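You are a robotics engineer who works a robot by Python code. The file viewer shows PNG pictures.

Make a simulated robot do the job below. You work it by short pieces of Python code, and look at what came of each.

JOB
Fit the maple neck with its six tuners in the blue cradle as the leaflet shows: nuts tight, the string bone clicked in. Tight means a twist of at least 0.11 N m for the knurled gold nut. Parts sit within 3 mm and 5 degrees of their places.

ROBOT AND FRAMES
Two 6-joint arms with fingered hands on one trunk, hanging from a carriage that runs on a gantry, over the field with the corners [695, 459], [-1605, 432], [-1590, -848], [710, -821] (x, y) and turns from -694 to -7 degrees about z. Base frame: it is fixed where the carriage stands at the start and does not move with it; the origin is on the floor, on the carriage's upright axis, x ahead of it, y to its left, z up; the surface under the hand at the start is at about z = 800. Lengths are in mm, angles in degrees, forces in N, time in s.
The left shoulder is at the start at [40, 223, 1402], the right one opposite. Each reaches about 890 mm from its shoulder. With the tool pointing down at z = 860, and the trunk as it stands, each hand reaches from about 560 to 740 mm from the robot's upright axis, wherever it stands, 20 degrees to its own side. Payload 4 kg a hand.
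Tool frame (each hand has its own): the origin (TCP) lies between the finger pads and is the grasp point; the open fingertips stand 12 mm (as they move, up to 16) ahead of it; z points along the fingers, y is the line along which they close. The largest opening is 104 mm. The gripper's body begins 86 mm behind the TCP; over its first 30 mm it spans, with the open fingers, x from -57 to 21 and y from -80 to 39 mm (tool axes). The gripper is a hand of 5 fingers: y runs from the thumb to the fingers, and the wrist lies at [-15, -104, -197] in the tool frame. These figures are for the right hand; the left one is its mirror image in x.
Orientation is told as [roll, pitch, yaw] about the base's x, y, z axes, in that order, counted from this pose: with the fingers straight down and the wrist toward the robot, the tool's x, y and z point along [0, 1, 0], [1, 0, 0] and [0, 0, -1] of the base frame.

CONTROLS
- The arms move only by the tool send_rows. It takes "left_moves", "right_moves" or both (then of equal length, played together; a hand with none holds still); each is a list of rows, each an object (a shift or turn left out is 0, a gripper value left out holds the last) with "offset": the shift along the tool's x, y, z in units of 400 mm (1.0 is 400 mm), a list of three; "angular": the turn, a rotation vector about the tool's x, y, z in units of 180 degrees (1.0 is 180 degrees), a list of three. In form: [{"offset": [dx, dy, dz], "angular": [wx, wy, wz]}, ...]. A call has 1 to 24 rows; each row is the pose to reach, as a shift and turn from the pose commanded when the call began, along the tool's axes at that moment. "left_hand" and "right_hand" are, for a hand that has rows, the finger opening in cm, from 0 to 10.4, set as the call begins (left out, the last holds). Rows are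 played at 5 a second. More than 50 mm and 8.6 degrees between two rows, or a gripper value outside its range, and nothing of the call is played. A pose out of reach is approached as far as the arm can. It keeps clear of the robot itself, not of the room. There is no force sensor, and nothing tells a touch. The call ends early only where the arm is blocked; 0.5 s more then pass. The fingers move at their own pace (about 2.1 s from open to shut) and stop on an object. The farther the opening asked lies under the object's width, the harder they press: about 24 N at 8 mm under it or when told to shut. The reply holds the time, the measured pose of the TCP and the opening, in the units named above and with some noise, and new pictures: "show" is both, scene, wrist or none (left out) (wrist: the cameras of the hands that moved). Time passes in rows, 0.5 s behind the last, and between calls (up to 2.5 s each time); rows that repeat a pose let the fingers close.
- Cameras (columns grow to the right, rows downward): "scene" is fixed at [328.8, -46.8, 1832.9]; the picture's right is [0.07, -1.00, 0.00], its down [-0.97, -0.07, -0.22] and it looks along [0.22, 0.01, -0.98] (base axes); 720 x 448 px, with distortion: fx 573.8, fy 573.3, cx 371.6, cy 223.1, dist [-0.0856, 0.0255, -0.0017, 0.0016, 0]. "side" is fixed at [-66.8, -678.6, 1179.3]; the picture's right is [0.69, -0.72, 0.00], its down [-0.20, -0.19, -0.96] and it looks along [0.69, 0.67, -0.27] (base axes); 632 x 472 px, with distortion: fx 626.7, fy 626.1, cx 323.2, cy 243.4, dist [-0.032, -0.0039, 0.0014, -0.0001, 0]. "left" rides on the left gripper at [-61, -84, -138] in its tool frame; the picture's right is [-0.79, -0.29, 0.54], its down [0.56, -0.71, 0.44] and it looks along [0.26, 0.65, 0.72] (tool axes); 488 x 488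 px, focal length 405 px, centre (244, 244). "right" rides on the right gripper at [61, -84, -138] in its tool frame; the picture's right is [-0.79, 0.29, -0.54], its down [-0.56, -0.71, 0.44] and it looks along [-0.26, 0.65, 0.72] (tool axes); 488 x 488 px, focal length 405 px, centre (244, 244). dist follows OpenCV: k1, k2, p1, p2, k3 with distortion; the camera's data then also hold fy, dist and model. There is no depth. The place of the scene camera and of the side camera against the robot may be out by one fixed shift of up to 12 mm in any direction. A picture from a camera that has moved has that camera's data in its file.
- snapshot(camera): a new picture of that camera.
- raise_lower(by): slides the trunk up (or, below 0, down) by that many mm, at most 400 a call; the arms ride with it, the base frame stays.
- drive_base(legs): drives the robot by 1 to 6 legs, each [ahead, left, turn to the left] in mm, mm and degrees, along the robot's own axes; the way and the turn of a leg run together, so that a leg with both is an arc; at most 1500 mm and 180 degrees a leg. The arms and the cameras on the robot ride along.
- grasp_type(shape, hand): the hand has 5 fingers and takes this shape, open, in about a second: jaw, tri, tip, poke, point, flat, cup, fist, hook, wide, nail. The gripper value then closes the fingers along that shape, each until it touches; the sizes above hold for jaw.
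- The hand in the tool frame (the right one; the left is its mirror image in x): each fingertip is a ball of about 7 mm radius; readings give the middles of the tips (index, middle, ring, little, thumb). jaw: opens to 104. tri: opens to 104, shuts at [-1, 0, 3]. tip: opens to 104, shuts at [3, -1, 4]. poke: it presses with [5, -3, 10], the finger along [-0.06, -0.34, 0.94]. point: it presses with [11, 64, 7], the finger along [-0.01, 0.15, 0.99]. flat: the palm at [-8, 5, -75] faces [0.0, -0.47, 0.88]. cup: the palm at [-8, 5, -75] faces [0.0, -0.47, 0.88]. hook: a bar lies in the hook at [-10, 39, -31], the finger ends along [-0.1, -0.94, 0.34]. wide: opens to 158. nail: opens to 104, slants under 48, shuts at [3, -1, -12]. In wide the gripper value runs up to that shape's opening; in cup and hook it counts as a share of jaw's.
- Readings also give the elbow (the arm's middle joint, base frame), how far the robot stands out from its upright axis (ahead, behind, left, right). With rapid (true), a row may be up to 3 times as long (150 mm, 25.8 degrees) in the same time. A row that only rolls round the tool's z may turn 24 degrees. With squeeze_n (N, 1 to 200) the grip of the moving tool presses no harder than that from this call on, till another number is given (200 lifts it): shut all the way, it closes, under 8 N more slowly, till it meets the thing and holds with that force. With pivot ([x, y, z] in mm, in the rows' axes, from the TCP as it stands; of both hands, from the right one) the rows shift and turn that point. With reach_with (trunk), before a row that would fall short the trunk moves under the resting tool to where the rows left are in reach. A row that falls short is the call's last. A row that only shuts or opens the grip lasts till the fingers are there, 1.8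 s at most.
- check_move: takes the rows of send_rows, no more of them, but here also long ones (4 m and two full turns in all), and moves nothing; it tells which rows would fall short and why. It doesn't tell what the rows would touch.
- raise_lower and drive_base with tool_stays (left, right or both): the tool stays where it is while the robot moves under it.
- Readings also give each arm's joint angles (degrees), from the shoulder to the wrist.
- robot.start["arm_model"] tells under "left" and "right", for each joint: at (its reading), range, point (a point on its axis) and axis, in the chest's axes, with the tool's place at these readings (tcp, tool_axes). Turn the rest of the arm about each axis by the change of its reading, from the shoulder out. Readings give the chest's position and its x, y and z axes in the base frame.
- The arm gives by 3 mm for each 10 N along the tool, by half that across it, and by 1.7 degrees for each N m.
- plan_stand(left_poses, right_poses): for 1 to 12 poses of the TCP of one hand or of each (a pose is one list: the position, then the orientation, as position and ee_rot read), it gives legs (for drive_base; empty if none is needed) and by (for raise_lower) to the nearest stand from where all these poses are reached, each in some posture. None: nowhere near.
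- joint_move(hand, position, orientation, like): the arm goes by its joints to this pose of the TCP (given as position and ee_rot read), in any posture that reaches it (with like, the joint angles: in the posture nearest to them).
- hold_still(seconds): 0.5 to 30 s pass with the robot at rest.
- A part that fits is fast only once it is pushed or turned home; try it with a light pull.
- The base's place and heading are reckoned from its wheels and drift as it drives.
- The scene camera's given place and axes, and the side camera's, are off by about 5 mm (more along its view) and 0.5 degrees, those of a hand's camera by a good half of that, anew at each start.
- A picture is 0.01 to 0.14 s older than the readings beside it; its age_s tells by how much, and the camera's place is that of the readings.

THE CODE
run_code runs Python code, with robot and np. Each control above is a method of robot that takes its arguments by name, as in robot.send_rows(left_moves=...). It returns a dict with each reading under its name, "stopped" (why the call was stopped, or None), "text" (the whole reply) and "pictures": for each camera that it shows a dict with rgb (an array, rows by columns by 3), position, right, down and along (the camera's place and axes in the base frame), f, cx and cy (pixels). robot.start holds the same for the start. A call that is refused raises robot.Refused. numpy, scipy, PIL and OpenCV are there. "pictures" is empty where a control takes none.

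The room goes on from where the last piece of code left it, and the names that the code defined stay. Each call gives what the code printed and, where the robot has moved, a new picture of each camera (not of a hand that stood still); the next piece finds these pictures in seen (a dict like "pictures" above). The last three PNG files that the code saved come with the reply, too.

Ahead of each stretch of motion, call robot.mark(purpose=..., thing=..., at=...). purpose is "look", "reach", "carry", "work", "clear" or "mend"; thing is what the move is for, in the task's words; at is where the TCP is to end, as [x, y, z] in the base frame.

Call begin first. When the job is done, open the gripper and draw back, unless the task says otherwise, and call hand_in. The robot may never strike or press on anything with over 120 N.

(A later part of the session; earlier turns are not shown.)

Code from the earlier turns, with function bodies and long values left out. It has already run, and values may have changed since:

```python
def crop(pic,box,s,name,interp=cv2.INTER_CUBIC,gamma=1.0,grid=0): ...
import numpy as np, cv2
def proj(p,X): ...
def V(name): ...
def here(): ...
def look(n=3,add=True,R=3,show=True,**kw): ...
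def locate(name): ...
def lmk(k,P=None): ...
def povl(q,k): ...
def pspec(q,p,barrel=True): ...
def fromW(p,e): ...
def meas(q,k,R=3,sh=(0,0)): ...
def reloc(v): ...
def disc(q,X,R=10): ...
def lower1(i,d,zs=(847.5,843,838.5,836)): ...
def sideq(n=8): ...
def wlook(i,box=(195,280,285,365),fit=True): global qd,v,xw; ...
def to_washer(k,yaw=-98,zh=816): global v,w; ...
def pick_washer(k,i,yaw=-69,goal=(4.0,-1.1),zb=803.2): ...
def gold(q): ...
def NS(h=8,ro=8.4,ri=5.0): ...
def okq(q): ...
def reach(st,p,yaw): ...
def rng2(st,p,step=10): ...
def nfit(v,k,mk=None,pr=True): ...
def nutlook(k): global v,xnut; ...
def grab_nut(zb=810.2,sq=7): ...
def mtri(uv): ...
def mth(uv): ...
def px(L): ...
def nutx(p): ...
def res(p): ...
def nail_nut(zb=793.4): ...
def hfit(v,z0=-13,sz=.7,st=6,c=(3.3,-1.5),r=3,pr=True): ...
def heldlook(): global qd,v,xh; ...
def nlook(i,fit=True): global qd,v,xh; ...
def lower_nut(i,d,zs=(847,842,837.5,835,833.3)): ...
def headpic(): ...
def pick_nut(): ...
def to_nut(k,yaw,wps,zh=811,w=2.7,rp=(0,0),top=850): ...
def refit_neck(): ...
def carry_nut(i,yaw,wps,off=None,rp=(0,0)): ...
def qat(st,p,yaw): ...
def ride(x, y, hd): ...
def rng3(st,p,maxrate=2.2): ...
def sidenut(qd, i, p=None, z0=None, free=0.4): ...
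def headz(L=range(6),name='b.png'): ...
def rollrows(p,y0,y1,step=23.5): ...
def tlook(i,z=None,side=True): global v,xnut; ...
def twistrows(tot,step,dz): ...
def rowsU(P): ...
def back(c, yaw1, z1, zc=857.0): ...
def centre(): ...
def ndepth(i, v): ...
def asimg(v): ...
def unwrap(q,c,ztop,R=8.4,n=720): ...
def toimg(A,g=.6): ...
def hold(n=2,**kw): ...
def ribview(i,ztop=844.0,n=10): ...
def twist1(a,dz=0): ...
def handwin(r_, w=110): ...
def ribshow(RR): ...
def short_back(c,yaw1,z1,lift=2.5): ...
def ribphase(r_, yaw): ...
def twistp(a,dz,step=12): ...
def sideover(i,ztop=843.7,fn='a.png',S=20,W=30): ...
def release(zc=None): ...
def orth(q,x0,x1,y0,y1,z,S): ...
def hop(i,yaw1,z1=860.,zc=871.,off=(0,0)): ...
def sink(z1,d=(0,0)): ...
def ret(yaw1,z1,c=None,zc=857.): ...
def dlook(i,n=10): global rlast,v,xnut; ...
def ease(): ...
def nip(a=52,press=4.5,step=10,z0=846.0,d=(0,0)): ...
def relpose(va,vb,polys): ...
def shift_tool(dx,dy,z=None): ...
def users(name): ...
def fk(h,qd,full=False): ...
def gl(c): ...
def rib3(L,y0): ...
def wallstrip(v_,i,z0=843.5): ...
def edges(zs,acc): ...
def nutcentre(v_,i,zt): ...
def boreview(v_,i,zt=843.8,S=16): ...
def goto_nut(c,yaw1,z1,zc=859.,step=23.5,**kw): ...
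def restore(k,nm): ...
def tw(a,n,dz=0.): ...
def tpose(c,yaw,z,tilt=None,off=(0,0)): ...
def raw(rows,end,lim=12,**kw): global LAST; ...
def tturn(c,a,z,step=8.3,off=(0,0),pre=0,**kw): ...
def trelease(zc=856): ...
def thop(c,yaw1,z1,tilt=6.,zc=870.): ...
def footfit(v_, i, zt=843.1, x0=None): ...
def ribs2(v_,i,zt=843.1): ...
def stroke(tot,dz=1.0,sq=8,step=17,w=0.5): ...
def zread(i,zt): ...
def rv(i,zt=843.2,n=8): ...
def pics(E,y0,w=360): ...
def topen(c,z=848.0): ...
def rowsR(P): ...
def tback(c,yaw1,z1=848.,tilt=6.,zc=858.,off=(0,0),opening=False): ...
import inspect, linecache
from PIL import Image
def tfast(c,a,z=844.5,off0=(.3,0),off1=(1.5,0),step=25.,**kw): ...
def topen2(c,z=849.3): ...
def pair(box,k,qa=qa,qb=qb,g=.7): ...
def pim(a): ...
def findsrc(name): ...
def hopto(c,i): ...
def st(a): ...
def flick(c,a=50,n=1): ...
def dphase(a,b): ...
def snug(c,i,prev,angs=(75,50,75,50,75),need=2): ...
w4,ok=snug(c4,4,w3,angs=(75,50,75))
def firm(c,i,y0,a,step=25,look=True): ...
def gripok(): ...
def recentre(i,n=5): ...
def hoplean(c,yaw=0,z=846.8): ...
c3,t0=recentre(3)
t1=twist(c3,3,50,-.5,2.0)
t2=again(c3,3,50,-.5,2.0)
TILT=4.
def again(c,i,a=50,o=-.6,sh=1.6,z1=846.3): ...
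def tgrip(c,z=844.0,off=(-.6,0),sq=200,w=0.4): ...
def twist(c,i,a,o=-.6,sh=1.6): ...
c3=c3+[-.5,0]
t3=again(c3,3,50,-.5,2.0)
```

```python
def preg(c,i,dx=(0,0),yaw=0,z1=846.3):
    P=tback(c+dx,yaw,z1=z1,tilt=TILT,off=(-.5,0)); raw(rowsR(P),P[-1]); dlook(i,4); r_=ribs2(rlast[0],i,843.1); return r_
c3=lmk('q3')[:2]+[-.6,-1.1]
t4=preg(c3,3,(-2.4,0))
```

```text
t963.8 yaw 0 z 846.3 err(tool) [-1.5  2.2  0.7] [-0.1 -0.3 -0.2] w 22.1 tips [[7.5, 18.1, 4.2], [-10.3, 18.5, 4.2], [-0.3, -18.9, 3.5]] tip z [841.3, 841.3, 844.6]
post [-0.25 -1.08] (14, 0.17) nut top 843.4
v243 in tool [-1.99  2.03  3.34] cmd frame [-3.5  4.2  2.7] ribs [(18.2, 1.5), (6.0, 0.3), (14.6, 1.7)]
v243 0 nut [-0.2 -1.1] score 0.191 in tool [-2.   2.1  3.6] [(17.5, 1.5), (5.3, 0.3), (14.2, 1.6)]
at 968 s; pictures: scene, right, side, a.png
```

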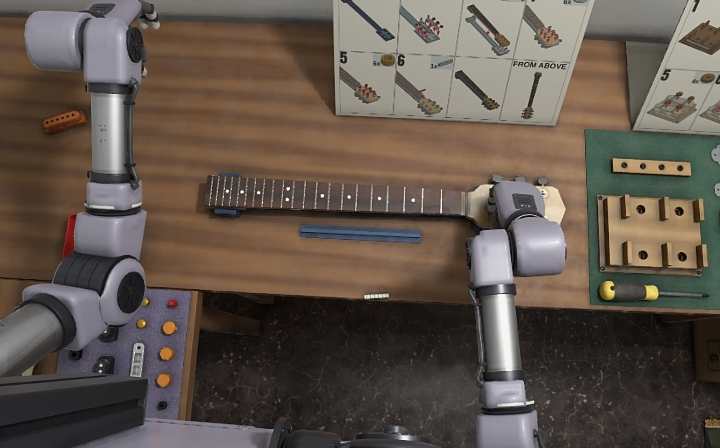

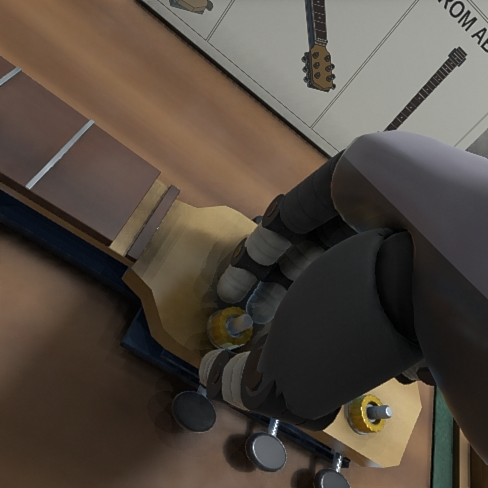

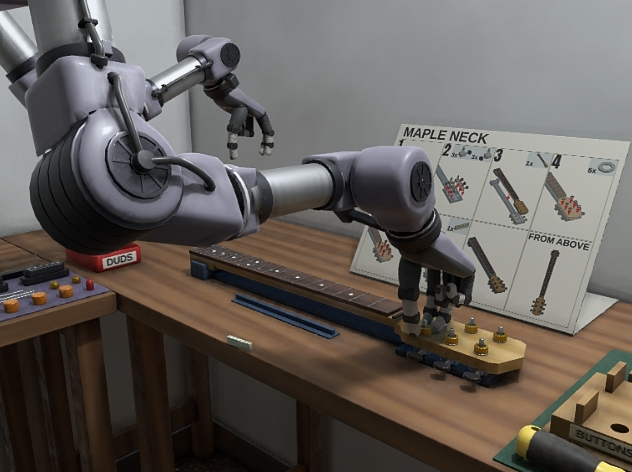

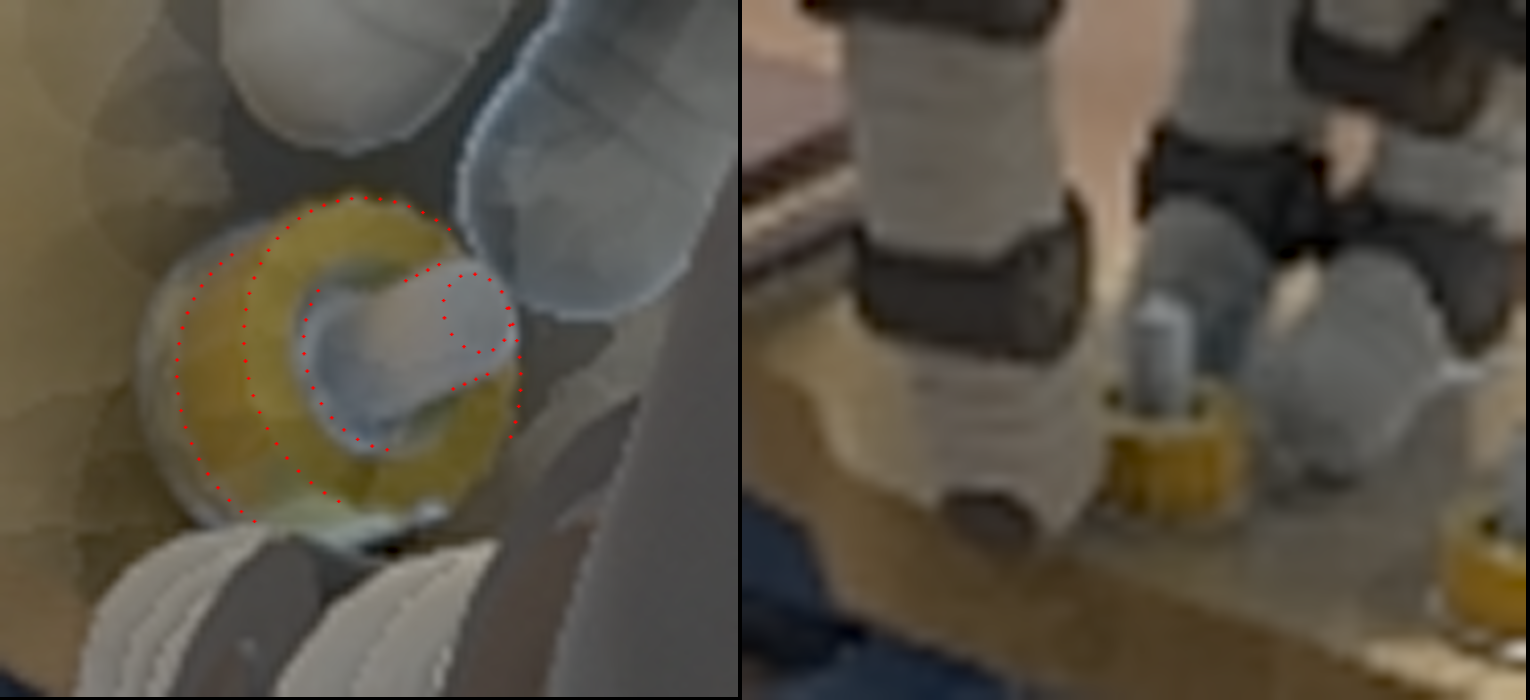

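```python
t5=twist(c3+[-.9,0],3,50,-.6,2.0); print('  >>> change',dphase(t3,t5),dphase(t4,t5))
```

```text
t971.7 yaw 0 z 844.0 err(tool) [-1.9 -0.2  4.7] [-0.1  0.3  0.3] w 7.9 tips [[5.6, 11.9, 5.4], [-9.7, 11.5, 5.3], [0.2, -7.4, 0.0]] tip z [842.5, 842.6, 849.2]
t972.7 yaw -50 z 844.0 err(tool) [2.  2.6 5.4] [-0.1 -0.1  0.3] w 6.5 tips [[5.4, 7.2, 3.0], [-9.6, 6.6, 3.6], [-2.1, -7.7, 1.0]] tip z [845.7, 845.1, 848.7]
t974.0 yaw -50 z 849.3 err(tool) [ 1.3 -0.  -1.6] [-0.3  0.1  0.2] w 25.2 tips [[7.1, 19.4, 4.2], [-10.5, 20.6, 3.9], [-0.2, -20.7, 3.0]] tip z [842.2, 842.4, 846.2]
post [-0.02 -0.7 ] (19, 0.17) nut top 843.0
v244 in tool [-1.65  1.91  4.18] cmd frame [-0.3  1.9  5.8] ribs [(14.8, 3.1), (0.2, 0.1), (10.6, 1.9)]
v244 -50 nut [ 0.  -0.8] score 0.208 in tool [-1.7  2.   4.1] [(15.8, 3.1), (3.1, 0.2), (11.2, 2.0)]
  >>> change -4.412059381172126 -2.502004677231179
at 974 s; pictures: scene, right, side, a.png
```

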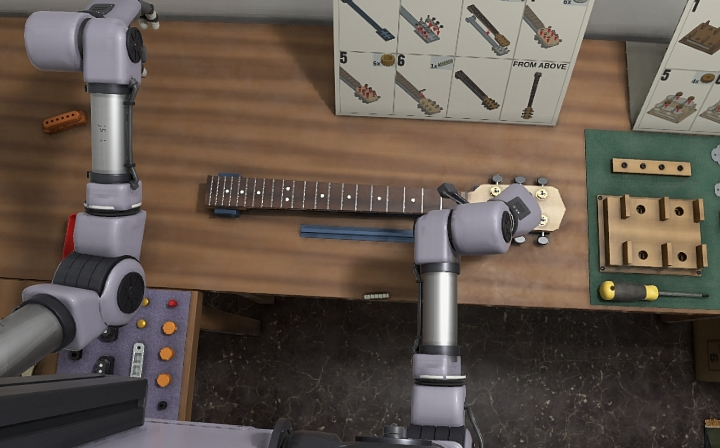

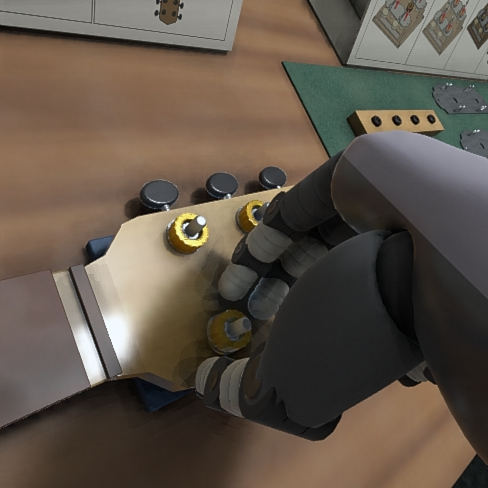

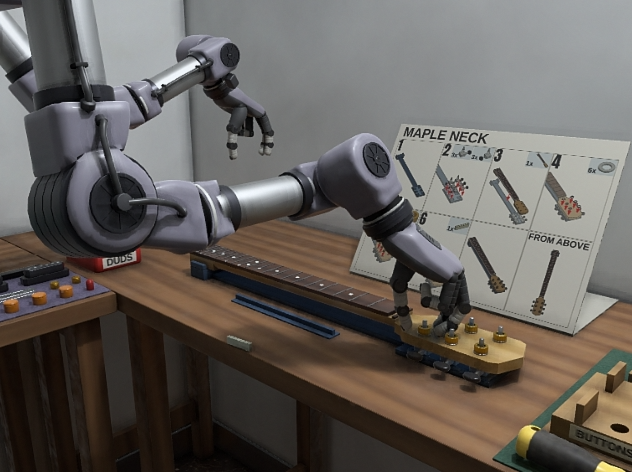

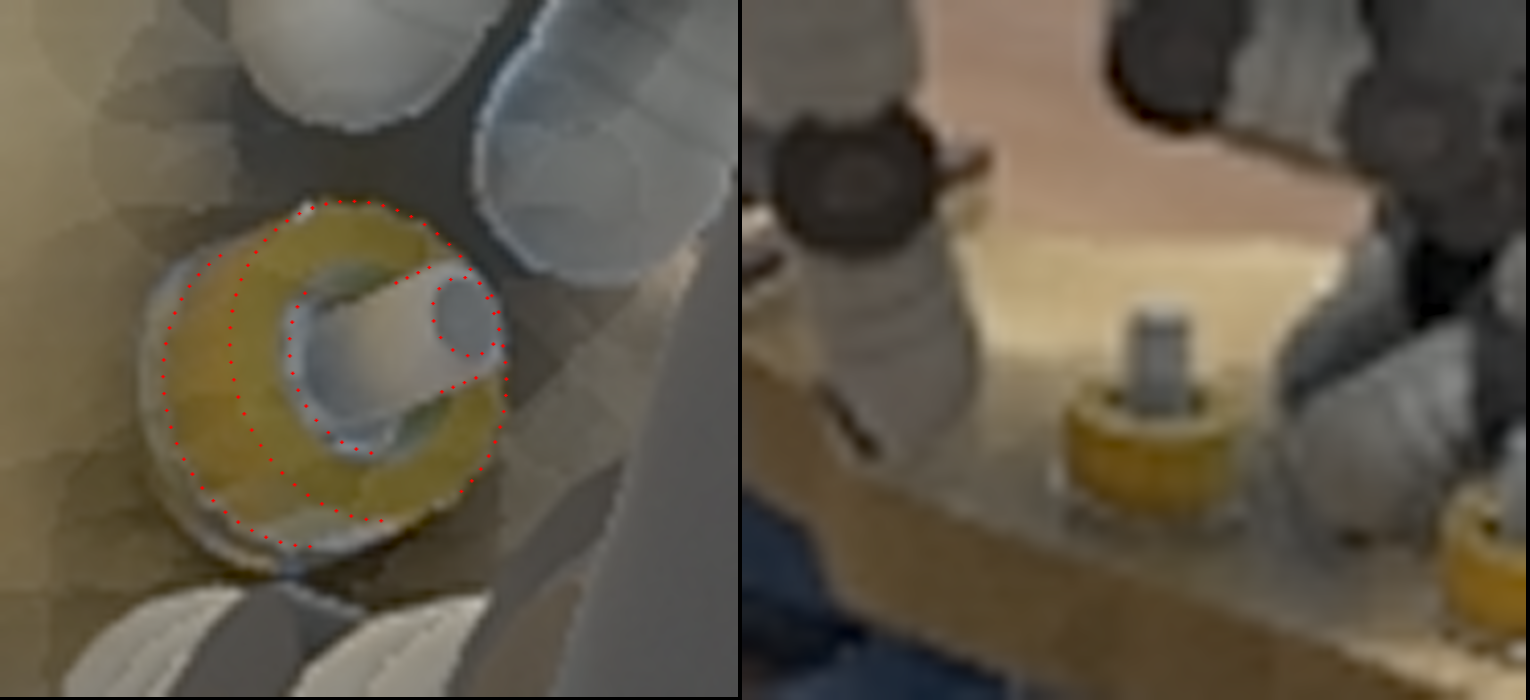

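```python
TILT=5.
def hoplean(c,yaw=0,z=846.6):
    robot.mark(purpose="reach",thing="knurled gold nut",at=[float(c[0]),float(c[1]),z])
    P=thop(c,yaw,z,tilt=TILT); raw(rowsR(P),P[-1])
    robot.mark(purpose="work",thing="knurled gold nut",at=[float(c[0]),float(c[1]),845])
c4=lmk('q4')[:2]+[-.6,-.8]
hoplean(c4); c4,w5=recentre(4); print(dphase(w4,w5))
```

```text
t976.1 yaw 0 z 846.6 err(tool) [-0.5  2.1  1.1] [ 0.2 -0.4  0. ] w 23.6 tips [[7.4, 18.3, 4.1], [-9.2, 18.2, 3.4], [0.2, -19.3, 2.7]] tip z [841.8, 842.5, 846.5]
post [-0.51  0.85] (20, 0.13) nut top 843.3
v245 in tool [-1.19 -1.56  2.53] cmd frame [-1.7  0.5  1.4] ribs [(13.5, 1.7), (19.5, 1.2), (9.4, 1.9)]
v245 0 nut [0.  0.7] score 0.189 in tool [-1.3 -1.   2.7] [(15.8, 2.0), (1.5, 1.2), (11.5, 1.9)]
centre - post [-1.1 -0.4]
-6.547271273653675
at 980 s; pictures: scene, right, side, a.png
```

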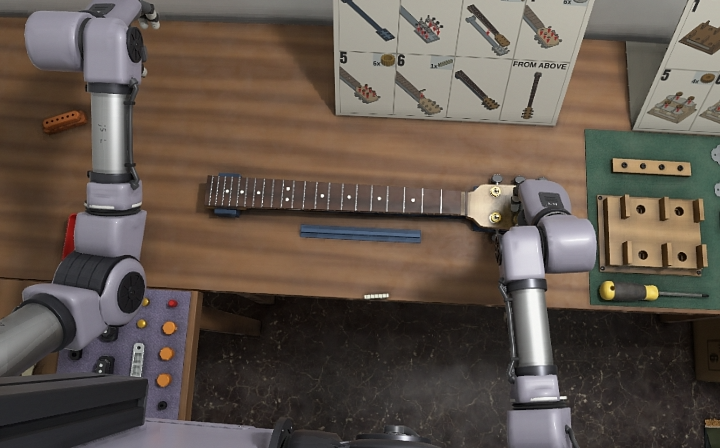

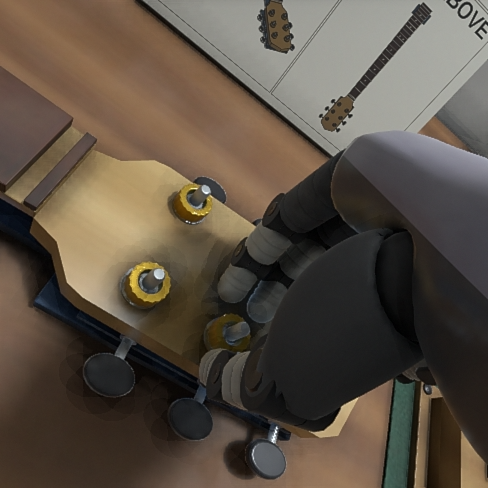

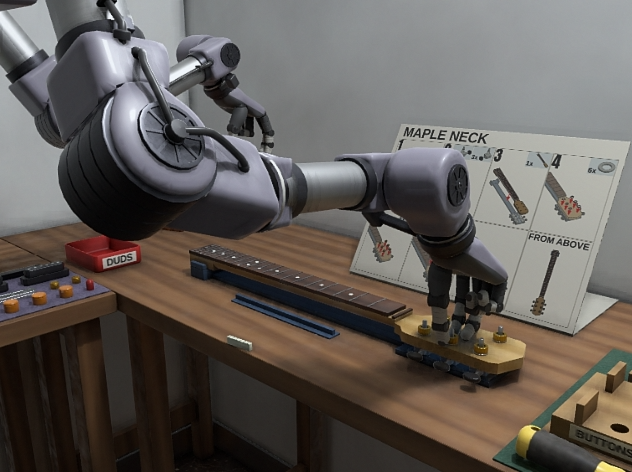

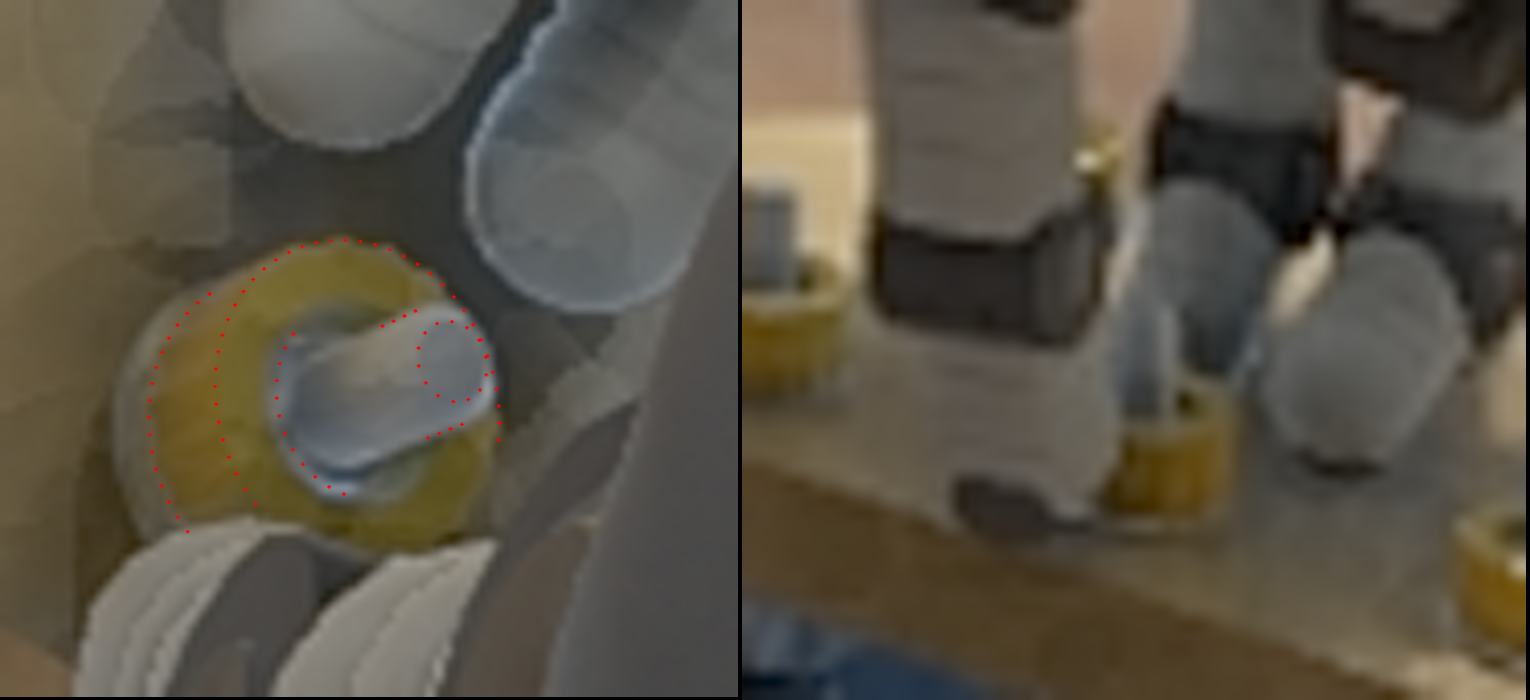

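```python
c4=c4+[.4,0]
w6=twist(c4,4,50,-.8,2.0); print('  >>> change',dphase(w4,w6))
w7=again(c4,4,50,-.8,2.0,z1=846.8); print('  >>> change',dphase(w6,w7))
```

```text
t984.4 yaw 0 z 844.0 err(tool) [-1.3 -0.6  2.9] [0.1 0.  0. ] w 8.4 tips [[5.8, 9.4, 2.8], [-9.7, 6.6, 3.2], [1.1, -5.0, 0.5]] tip z [843.3, 843.1, 846.8]
t985.3 yaw -50 z 844.0 err(tool) [3.2 1.3 4.6] [ 0.4 -0.1  0.2] w 6.9 tips [[5.5, 7.0, 2.2], [-9.7, 6.6, 3.2], [-2.3, -6.4, 1.2]] tip z [845.7, 844.7, 847.9]
t986.6 yaw -50 z 849.3 err(tool) [ 1.2  1.1 -1.8] [ 0.  -0.1  0. ] w 23.1 tips [[7.3, 16.8, 4.3], [-10.1, 17.6, 3.6], [0.0, -21.2, 2.4]] tip z [841.7, 842.3, 846.9]
post [-0.19 -0.01] (20, 0.12) nut top 843.1
v246 in tool [-2.45  1.6   4.04] cmd frame [-1.2  2.7  5.8] ribs [(16.4, 0.9), (7.2, 0.8), (13.4, 2.7)]
v246 -50 nut [-0.2 -0.2] score 0.204 in tool [-2.6  1.7  4. ] [(17.5, 0.9), (7.9, 0.8), (13.5, 2.6)]
  >>> change -4.478844570611999
t988.3 yaw 0 z 846.8 err(tool) [0.9 0.6 0.3] [0.2 0.  0.3] w 23.2 tips [[7.1, 18.1, 3.8], [-10.1, 17.6, 3.6], [-0.5, -19.0, 3.0]] tip z [841.6, 841.9, 845.7]
t989.6 yaw 0 z 844.0 err(tool) [-1.5 -1.5  5. ] [0.1 0.2 0.4] w 6.8 tips [[6.7, 12.4, 3.5], [-9.7, 11.3, 5.3], [-0.5, -8.7, 2.2]] tip z [844.5, 842.8, 847.7]
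t990.5 yaw -50 z 844.0 err(tool) [0.4 0.4 5.6] [ 0.  -0.3  0.4] w 4.1 tips [[6.3, 6.5, 2.8], [-9.7, 6.5, 4.0], [-4.0, -9.1, 2.0]] tip z [846.1, 844.9, 848.3]
t991.8 yaw -50 z 849.3 err(tool) [-0.1  1.1 -1.2] [ 0.  -0.2  0.1] w 24.4 tips [[7.0, 21.2, 4.5], [-9.1, 19.0, 3.5], [-0.1, -21.0, 2.9]] tip z [841.7, 842.9, 846.9]
post [-0.27  0.28] (20, 0.15) nut top 843.1
v247 in tool [-1.43  1.09  3.87] cmd frame [-1.5  2.2  5.1] ribs [(11.0, 2.4), (8.8, 1.1), (8.1, 2.5)]
v247 -50 nut [-0.1  0.1] score 0.205 in tool [-1.4  1.3  3.8] [(12.3, 2.6), (10.1, 1.1), (9.5, 2.4)]
  >>> change -4.237253372760048
at 992 s; pictures: scene, right, side, a.png
```

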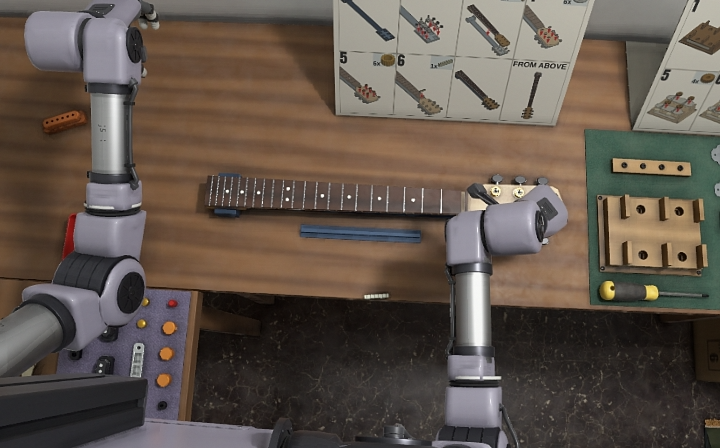

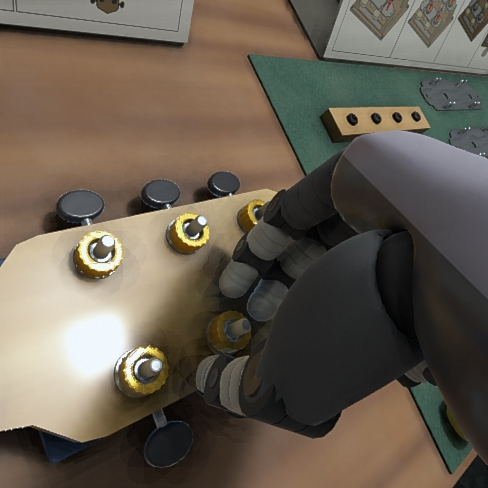

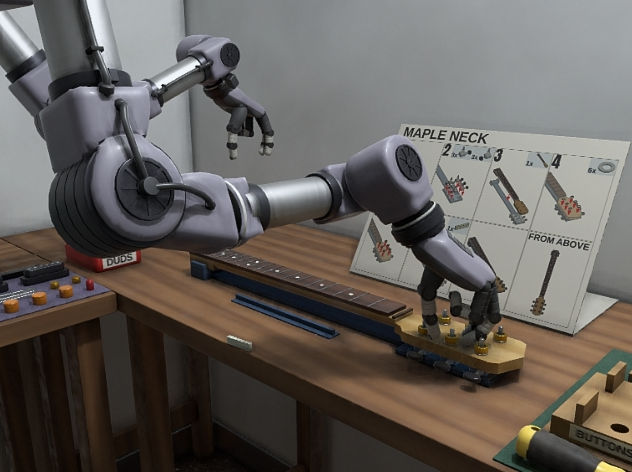

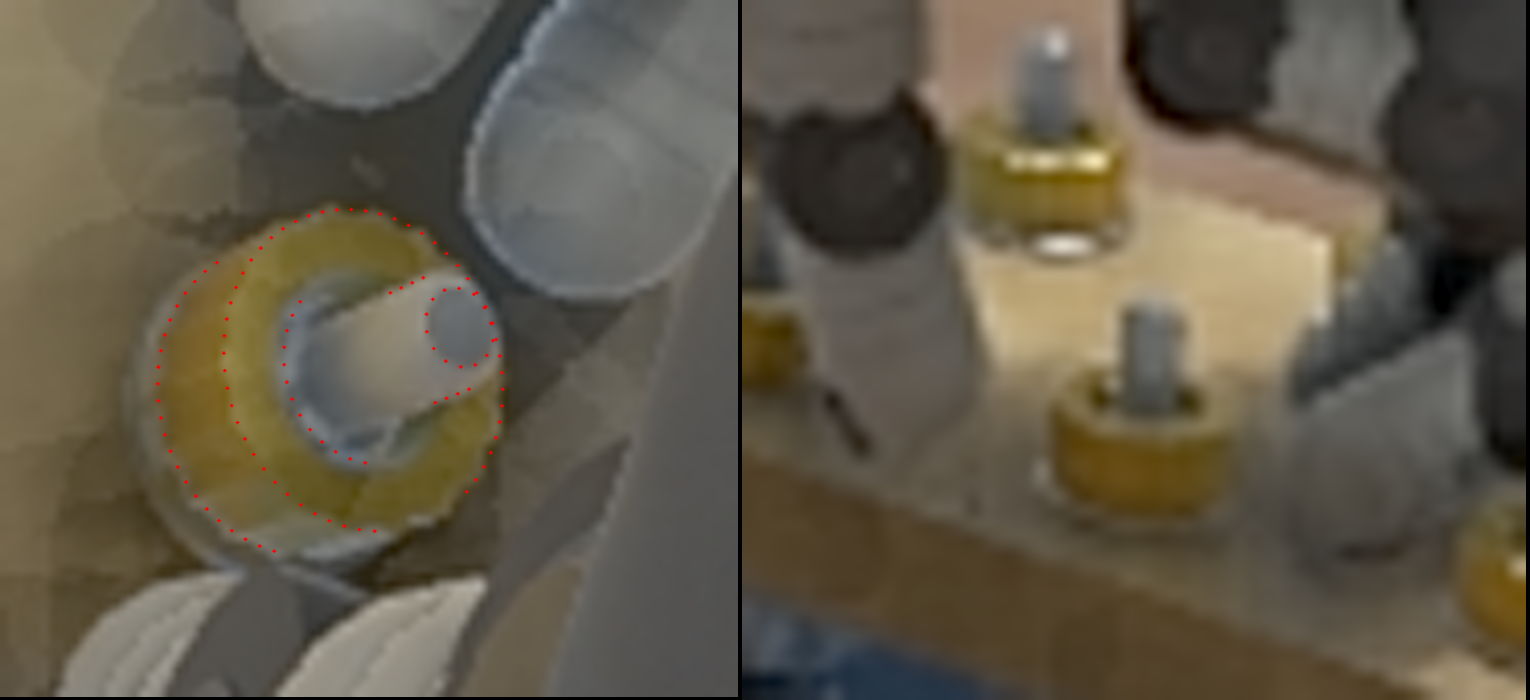

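```python
def tfast(c,a,z=844.5,off0=(.3,0),off1=(1.5,0),step=25.,**kw):
    g=here(); A=np.r_[np.arange(step,a-.5,step),a]; P=[tpose(c,g[5]-b,z,off=np.array(off0)+(np.array(off1)-off0)*b/a) for b in A]
    return raw(rowsR(P),P[-1],rapid=True,**kw)
w8=again(c4,4,60,-.8,2.0,z1=846.8); print('  >>> change',dphase(w7,w8))
```

```text
t993.6 yaw 10 z 846.8 err(tool) [0.7 0.1 1. ] [-0.1  0.2  0. ] w 22.6 tips [[6.0, 17.9, 4.4], [-9.7, 17.6, 4.0], [-0.4, -19.2, 3.7]] tip z [841.9, 842.3, 845.8]
t995.0 yaw 10 z 844.0 err(tool) [-3.2  0.   6.2] [-0.1  0.8  0.2] w 6.3 tips [[6.3, 11.3, 4.0], [-9.9, 10.3, 5.6], [1.1, -5.7, 1.0]] tip z [845.2, 843.7, 849.7]
t996.2 yaw -50 z 844.0 err(tool) [0.9 2.3 5.7] [ 0.1 -0.2  0.4] w 5.6 tips [[6.1, 5.4, 3.2], [-9.7, 8.1, 3.4], [-2.8, -8.7, 2.0]] tip z [845.8, 845.4, 848.3]
t997.5 yaw -50 z 849.3 err(tool) [-1.  -0.1 -1.5] [-0.1  0.   0.2] w 24.9 tips [[6.1, 20.4, 4.0], [-9.8, 18.6, 3.4], [-0.5, -21.0, 3.6]] tip z [842.0, 842.8, 846.0]
post [-0.34  0.32] (25, 0.16) nut top 843.1
v248 in tool [-1.18  1.55  3.96] cmd frame [-2.2  1.4  5.5] ribs [(17.0, 1.4), (7.6, 0.2), (12.6, 2.3)]
v248 -50 nut [-0.3  0.1] score 0.205 in tool [-1.3  1.7  3.9] [(18.2, 1.5), (7.5, 0.3), (13.2, 2.3)]
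  >>> change 4.351541859626118
at 998 s; pictures: scene, side, a.png
```

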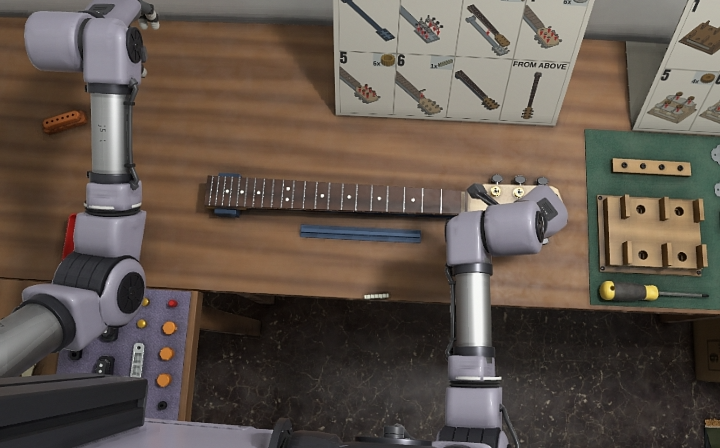

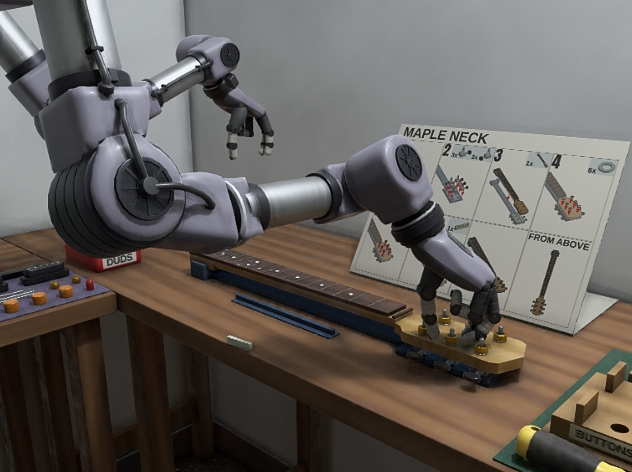

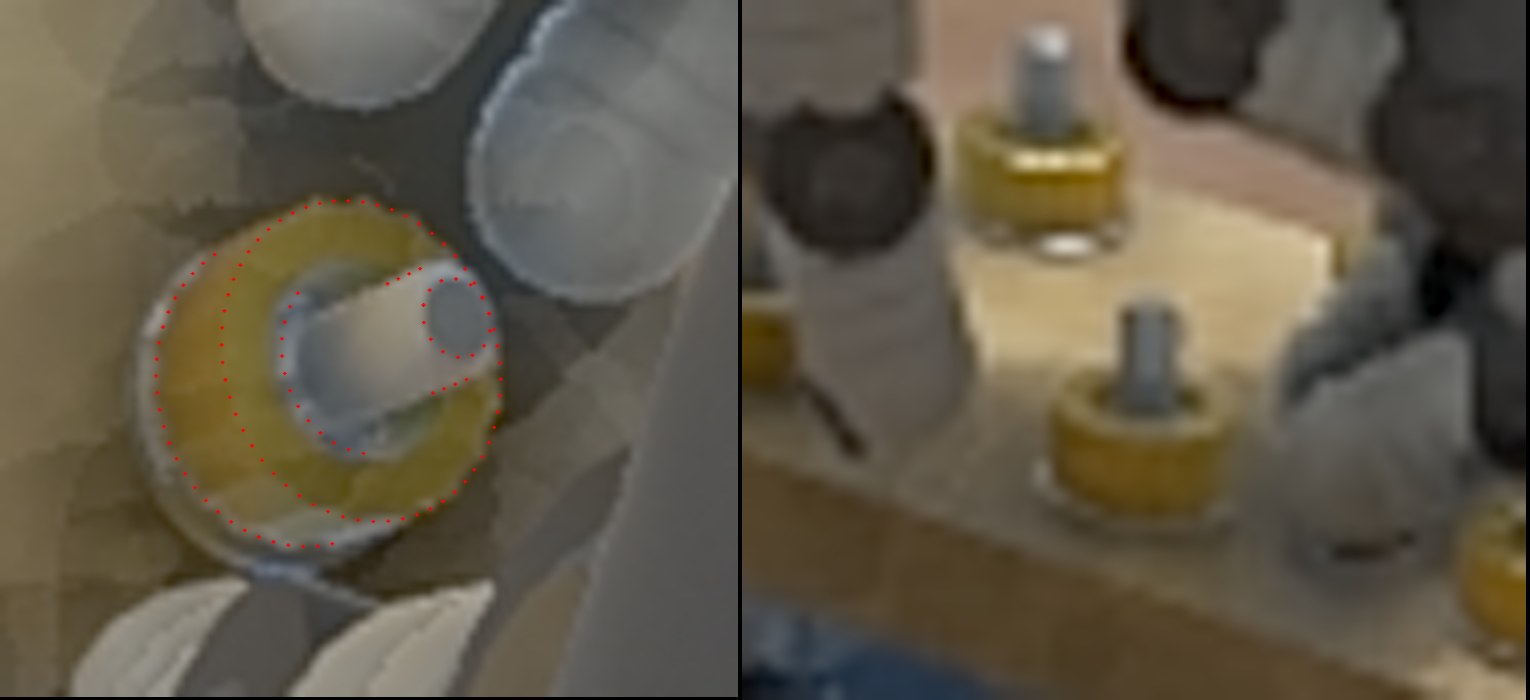

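```python
P=[tpose(c4,y,z,off=(-.8,0)) for y,z in ((-42.5,848.5),(-35,847.2))]; raw(rowsR(P),P[-1])
w9=twist(c4,4,15,-.8,.5); print('  >>> change',dphase(w8,w9))
```

```text
t998.4 yaw -35 z 847.2 err(tool) [-0.7  0.4 -0.7] [-0.2  0.   0. ] w 24.4 tips [[7.3, 17.2, 4.0], [-10.3, 18.0, 3.9], [0.0, -18.9, 3.2]] tip z [841.0, 841.0, 845.0]
t999.7 yaw -35 z 844.0 err(tool) [-1.2  0.2  2.1] [-0.1  0.   0. ] w 10.2 tips [[5.7, 8.4, 2.9], [-9.6, 8.5, 3.1], [0.3, -6.1, 0.0]] tip z [842.5, 842.3, 846.6]
t1000.4 yaw -50 z 844.0 err(tool) [2.1 1.1 3.4] [ 0.1 -0.1  0.4] w 6.1 tips [[6.6, 5.2, 2.9], [-9.7, 8.2, 4.2], [0.2, -5.1, 0.9]] tip z [844.0, 842.4, 846.8]
t1001.8 yaw -50 z 849.3 err(tool) [ 0.9  0.3 -1.8] [0.  0.  0.1] w 25.3 tips [[7.1, 19.8, 4.4], [-10.0, 18.8, 4.3], [-1.2, -22.8, 2.7]] tip z [841.4, 841.6, 846.8]
post [-0.44 -0.29] (25, 0.18) nut top 843.2
v249 in tool [-2.59  1.87  3.46] cmd frame [-1.7  2.2  5.2] ribs [(3.1, 2.4), (8.4, 0.9), (0.3, 2.7)]
v249 -50 nut [-0.5 -0.6] score 0.202 in tool [-2.8  2.1  3.5] [(4.6, 2.4), (8.7, 0.9), (0.4, 2.7)]
  >>> change 6.958279893399487
at 1002 s; pictures: scene, side, a.png
```

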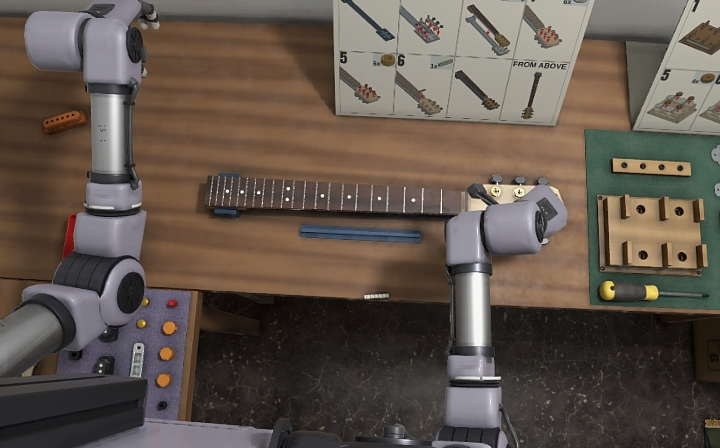

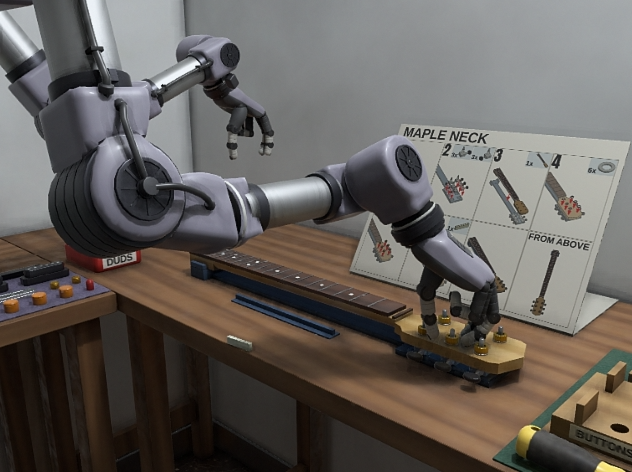

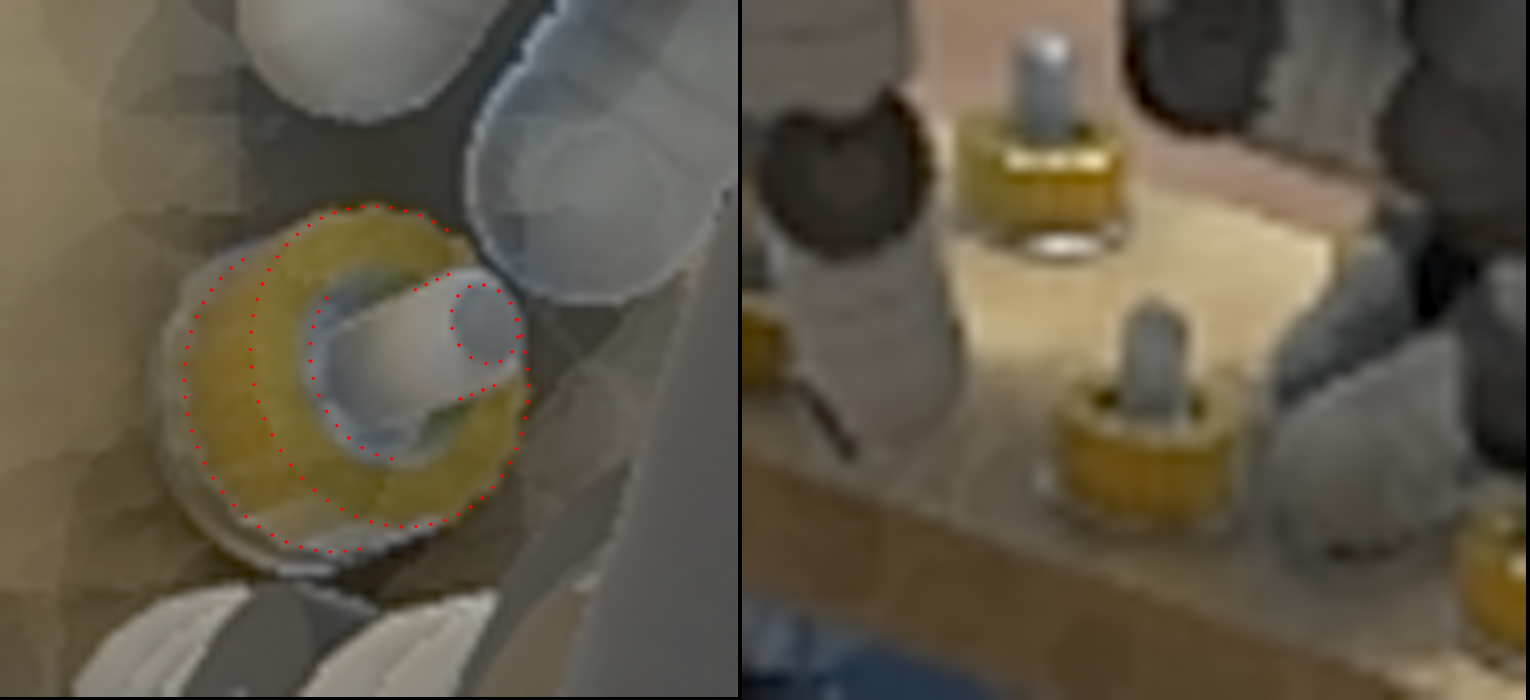

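```python
TR=[]
def trk(tag,i=4,n=4):
    v_=look(n,R=4,show=False,sig=(.6,.1)); locate(v_); c,s_=footfit(v_,i,843.1); U=unwrap(V(v_),c,843.1); y=here()[5]
    TR.append((tag,v_,c,U,y,sideq(6))); print(tag,v_,'yaw',y,'c',np.round(c-lmk('q%d'%i)[:2],1),round(s_,3),ribphase((v_,c,U),y))
def strip(T,fn='a.png'):
    rows=[[],[]]
    for tag,v_,c,U,y,qd in T:
        rows[0].append(np.asarray(pim(crop(V(v_),(198,300,258,362),5,None,gamma=.5))))
        u=proj(qd,lmk('q4')-[0,0,11])[0].astype(int); rows[1].append(np.asarray(pim(crop(qd,(u[0]-15,u[1]-14,u[0]+15,u[1]+12),10,None,gamma=.6))))
    Image.fromarray(np.vstack([np.hstack(r) for r in rows]).astype(np.uint8)).save(fn)
P=[tpose(c4,y,z,off=(-.5,0)) for y,z in ((-42.5,848.5),(-35,848),(-27,847.2))]; raw(rowsR(P),P[-1]); trk('open')
P=[tpose(c4,-27,846.3,off=(-.5,0))]*3; raw(rowsR(P),P[-1],right_hand=.5,squeeze_n=8); trk('light')
for y in (-33,-39):
    P=[tpose(c4,y,846.3,off=(-.5,0))]; raw(rowsR(P),P[-1]); trk('l%d'%y)
strip(TR)
```

```text
t1002.8 yaw -27 z 847.2 err(tool) [-0.5  2.8  0.1] [ 0.2 -0.2  0. ] w 20.4 tips [[6.7, 18.3, 4.6], [-10.0, 18.8, 4.3], [-0.4, -18.4, 2.6]] tip z [840.9, 841.2, 846.1]
open v250 yaw -27.0 c [-0.1 -0.7] 0.158 [(5.5, 3.9), (10.8, 0.7), (1.9, 1.9)]
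t1004.3 yaw -27 z 846.3 err(tool) [1.2 1.3 1. ] [-0.1  0.   0.2] w 6.4 tips [[6.0, 6.8, 3.4], [-10.2, 11.3, 4.3], [0.0, -5.6, 0.6]] tip z [843.2, 841.9, 847.1]
light v251 yaw -27.0 c [-4.3 -4. ] 0.037 [(8.7, 0.4), (2.8, 0.5), (12.3, 0.1)]
t1005.0 yaw -33 z 846.3 err(tool) [0.9 1.2 0.8] [0.1 0.  0.6] w 8.2 tips [[6.7, 7.5, 2.1], [-10.0, 11.1, 3.4], [0.0, -5.6, 0.6]] tip z [844.3, 842.6, 846.9]
l-33 v252 yaw -33.0 c [-4.4 -4.4] 0.058 [(7.2, 0.5), (16.9, 0.6), (11.7, 0.2)]
t1005.8 yaw -39 z 846.3 err(tool) [1.4 1.  1.3] [0.2 0.1 0.2] w 7.1 tips [[6.7, 7.5, 2.1], [-9.6, 10.8, 3.9], [0.2, -6.0, 1.4]] tip z [844.8, 842.7, 846.6]
l-39 v253 yaw -39.0 c [-4.1 -4.4] 0.052 [(1.5, 1.5), (15.5, 0.9), (11.4, 0.2)]
at 1006 s; pictures: scene, right, side, a.png
```

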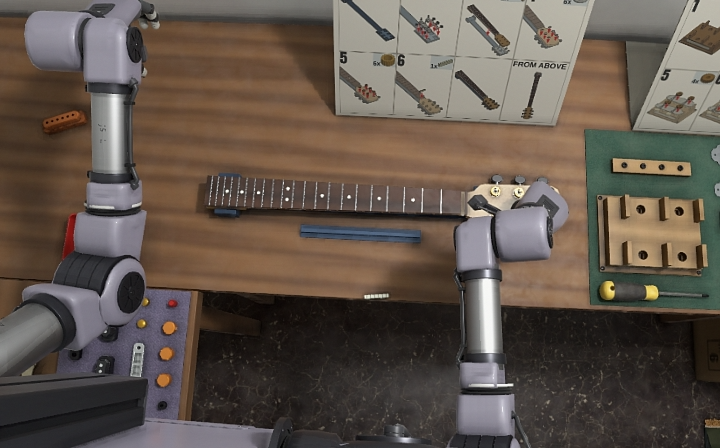

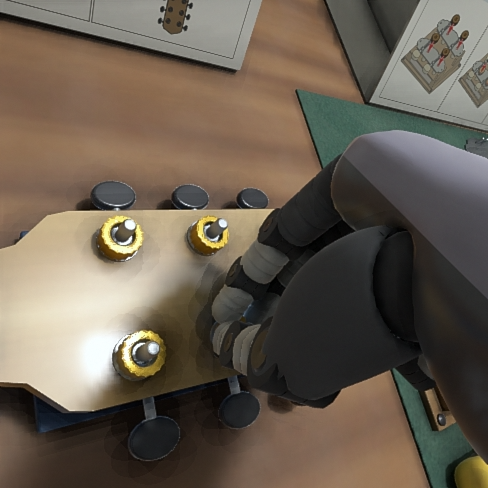

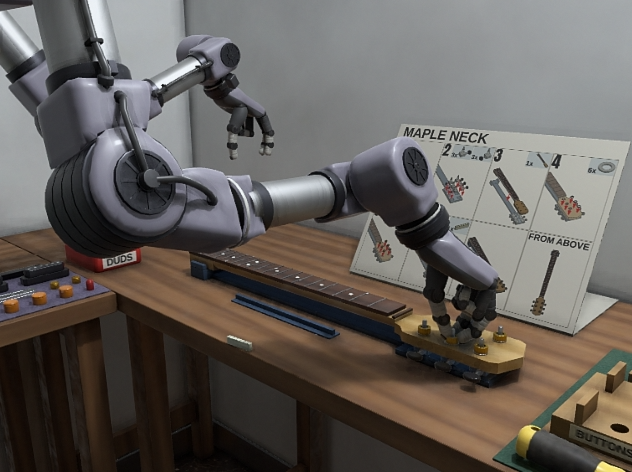

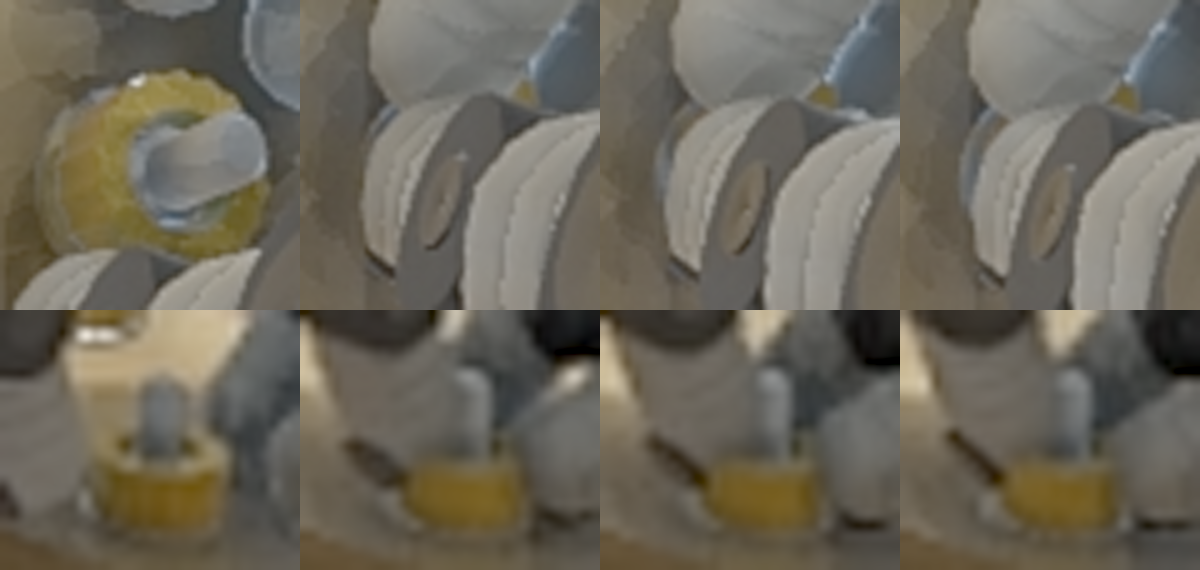

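```python
import matplotlib
ok_plot=True
def wallprof(qd,i=4):
    u=proj(qd,lmk('q%d'%i)-[0,0,11])[0].astype(int); im=np.asarray(qd['rgb']).astype(float)[u[1]-14:u[1]+12,u[0]-15:u[0]+15]; return im
for T in TR:
    im=wallprof(T[5]); p=(im[17:21,:,0]+im[17:21,:,1]).mean(0); print(T[0].ljust(6),np.round(p[8:25]).astype(int))
    p=im[8:13].mean((0,2)); print('  post',np.round(p[12:22]).astype(int))
```

```text
Traceback (most recent call last):
  File "code316", line 1, in <module>
    import matplotlib
ModuleNotFoundError: No module named 'matplotlib'
at 1006 s; pictures: none, as the robot has not moved
```

```python
def wallprof(qd,i=4):
    u=proj(qd,lmk('q%d'%i)-[0,0,11])[0].astype(int); im=np.asarray(qd['rgb']).astype(float)[u[1]-14:u[1]+12,u[0]-15:u[0]+15]; return im
for T in TR:
    im=wallprof(T[5]); p=(im[17:21,:,0]+im[17:21,:,1]).mean(0); print(T[0].ljust(6),np.round(p[8:25],0).astype(int))
    p=im[8:13].mean((0,2)); print('  post',np.round(p[12:22]).astype(int))
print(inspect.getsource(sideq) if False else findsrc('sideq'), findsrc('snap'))
```

```text
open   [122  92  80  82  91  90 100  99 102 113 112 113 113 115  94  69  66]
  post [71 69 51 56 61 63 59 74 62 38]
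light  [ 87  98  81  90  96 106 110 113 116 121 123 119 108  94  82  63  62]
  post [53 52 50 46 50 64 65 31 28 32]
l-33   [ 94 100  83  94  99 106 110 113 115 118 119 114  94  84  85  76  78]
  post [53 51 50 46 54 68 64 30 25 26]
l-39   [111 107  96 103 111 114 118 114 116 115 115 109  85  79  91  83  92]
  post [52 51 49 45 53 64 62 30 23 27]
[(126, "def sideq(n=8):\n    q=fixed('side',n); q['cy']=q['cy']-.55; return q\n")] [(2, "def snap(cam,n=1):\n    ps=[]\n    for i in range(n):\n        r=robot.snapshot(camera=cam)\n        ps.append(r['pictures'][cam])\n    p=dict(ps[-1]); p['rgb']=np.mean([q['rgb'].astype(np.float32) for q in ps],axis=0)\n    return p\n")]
at 1006 s; pictures: none, as the robot has not moved
```

```python
P=[tpose(c4,-39,z) for z in (847.6,848,848.5,848.5)]; raw(rowsR(P),P[-1],right_hand=2.2); trk('open2',n=6); dlook(4,4); strip([TR[0],TR[-1]],'b.png')
```

```text
t1007.1 yaw -39 z 848.5 err(tool) [-0.6  1.9 -0.9] [0.1 0.  0. ] w 22.1 tips [[7.1, 18.3, 4.6], [-9.8, 18.3, 3.9], [-0.1, -18.6, 2.7]] tip z [841.2, 841.9, 846.3]
open2 v254 yaw -39.0 c [ 0.  -1.1] 0.169 [(4.4, 1.8), (10.1, 1.4), (0.4, 1.7)]
post [-0.25 -0.68] (22, 0.14) nut top 843.3
v255 in tool [-2.55  1.02  3.54] cmd frame [-3.1  2.9  4.5] ribs [(2.1, 1.4), (8.3, 1.3), (18.2, 1.4)]
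at 1007 s; pictures: scene, right, side, a.png, b.png
```

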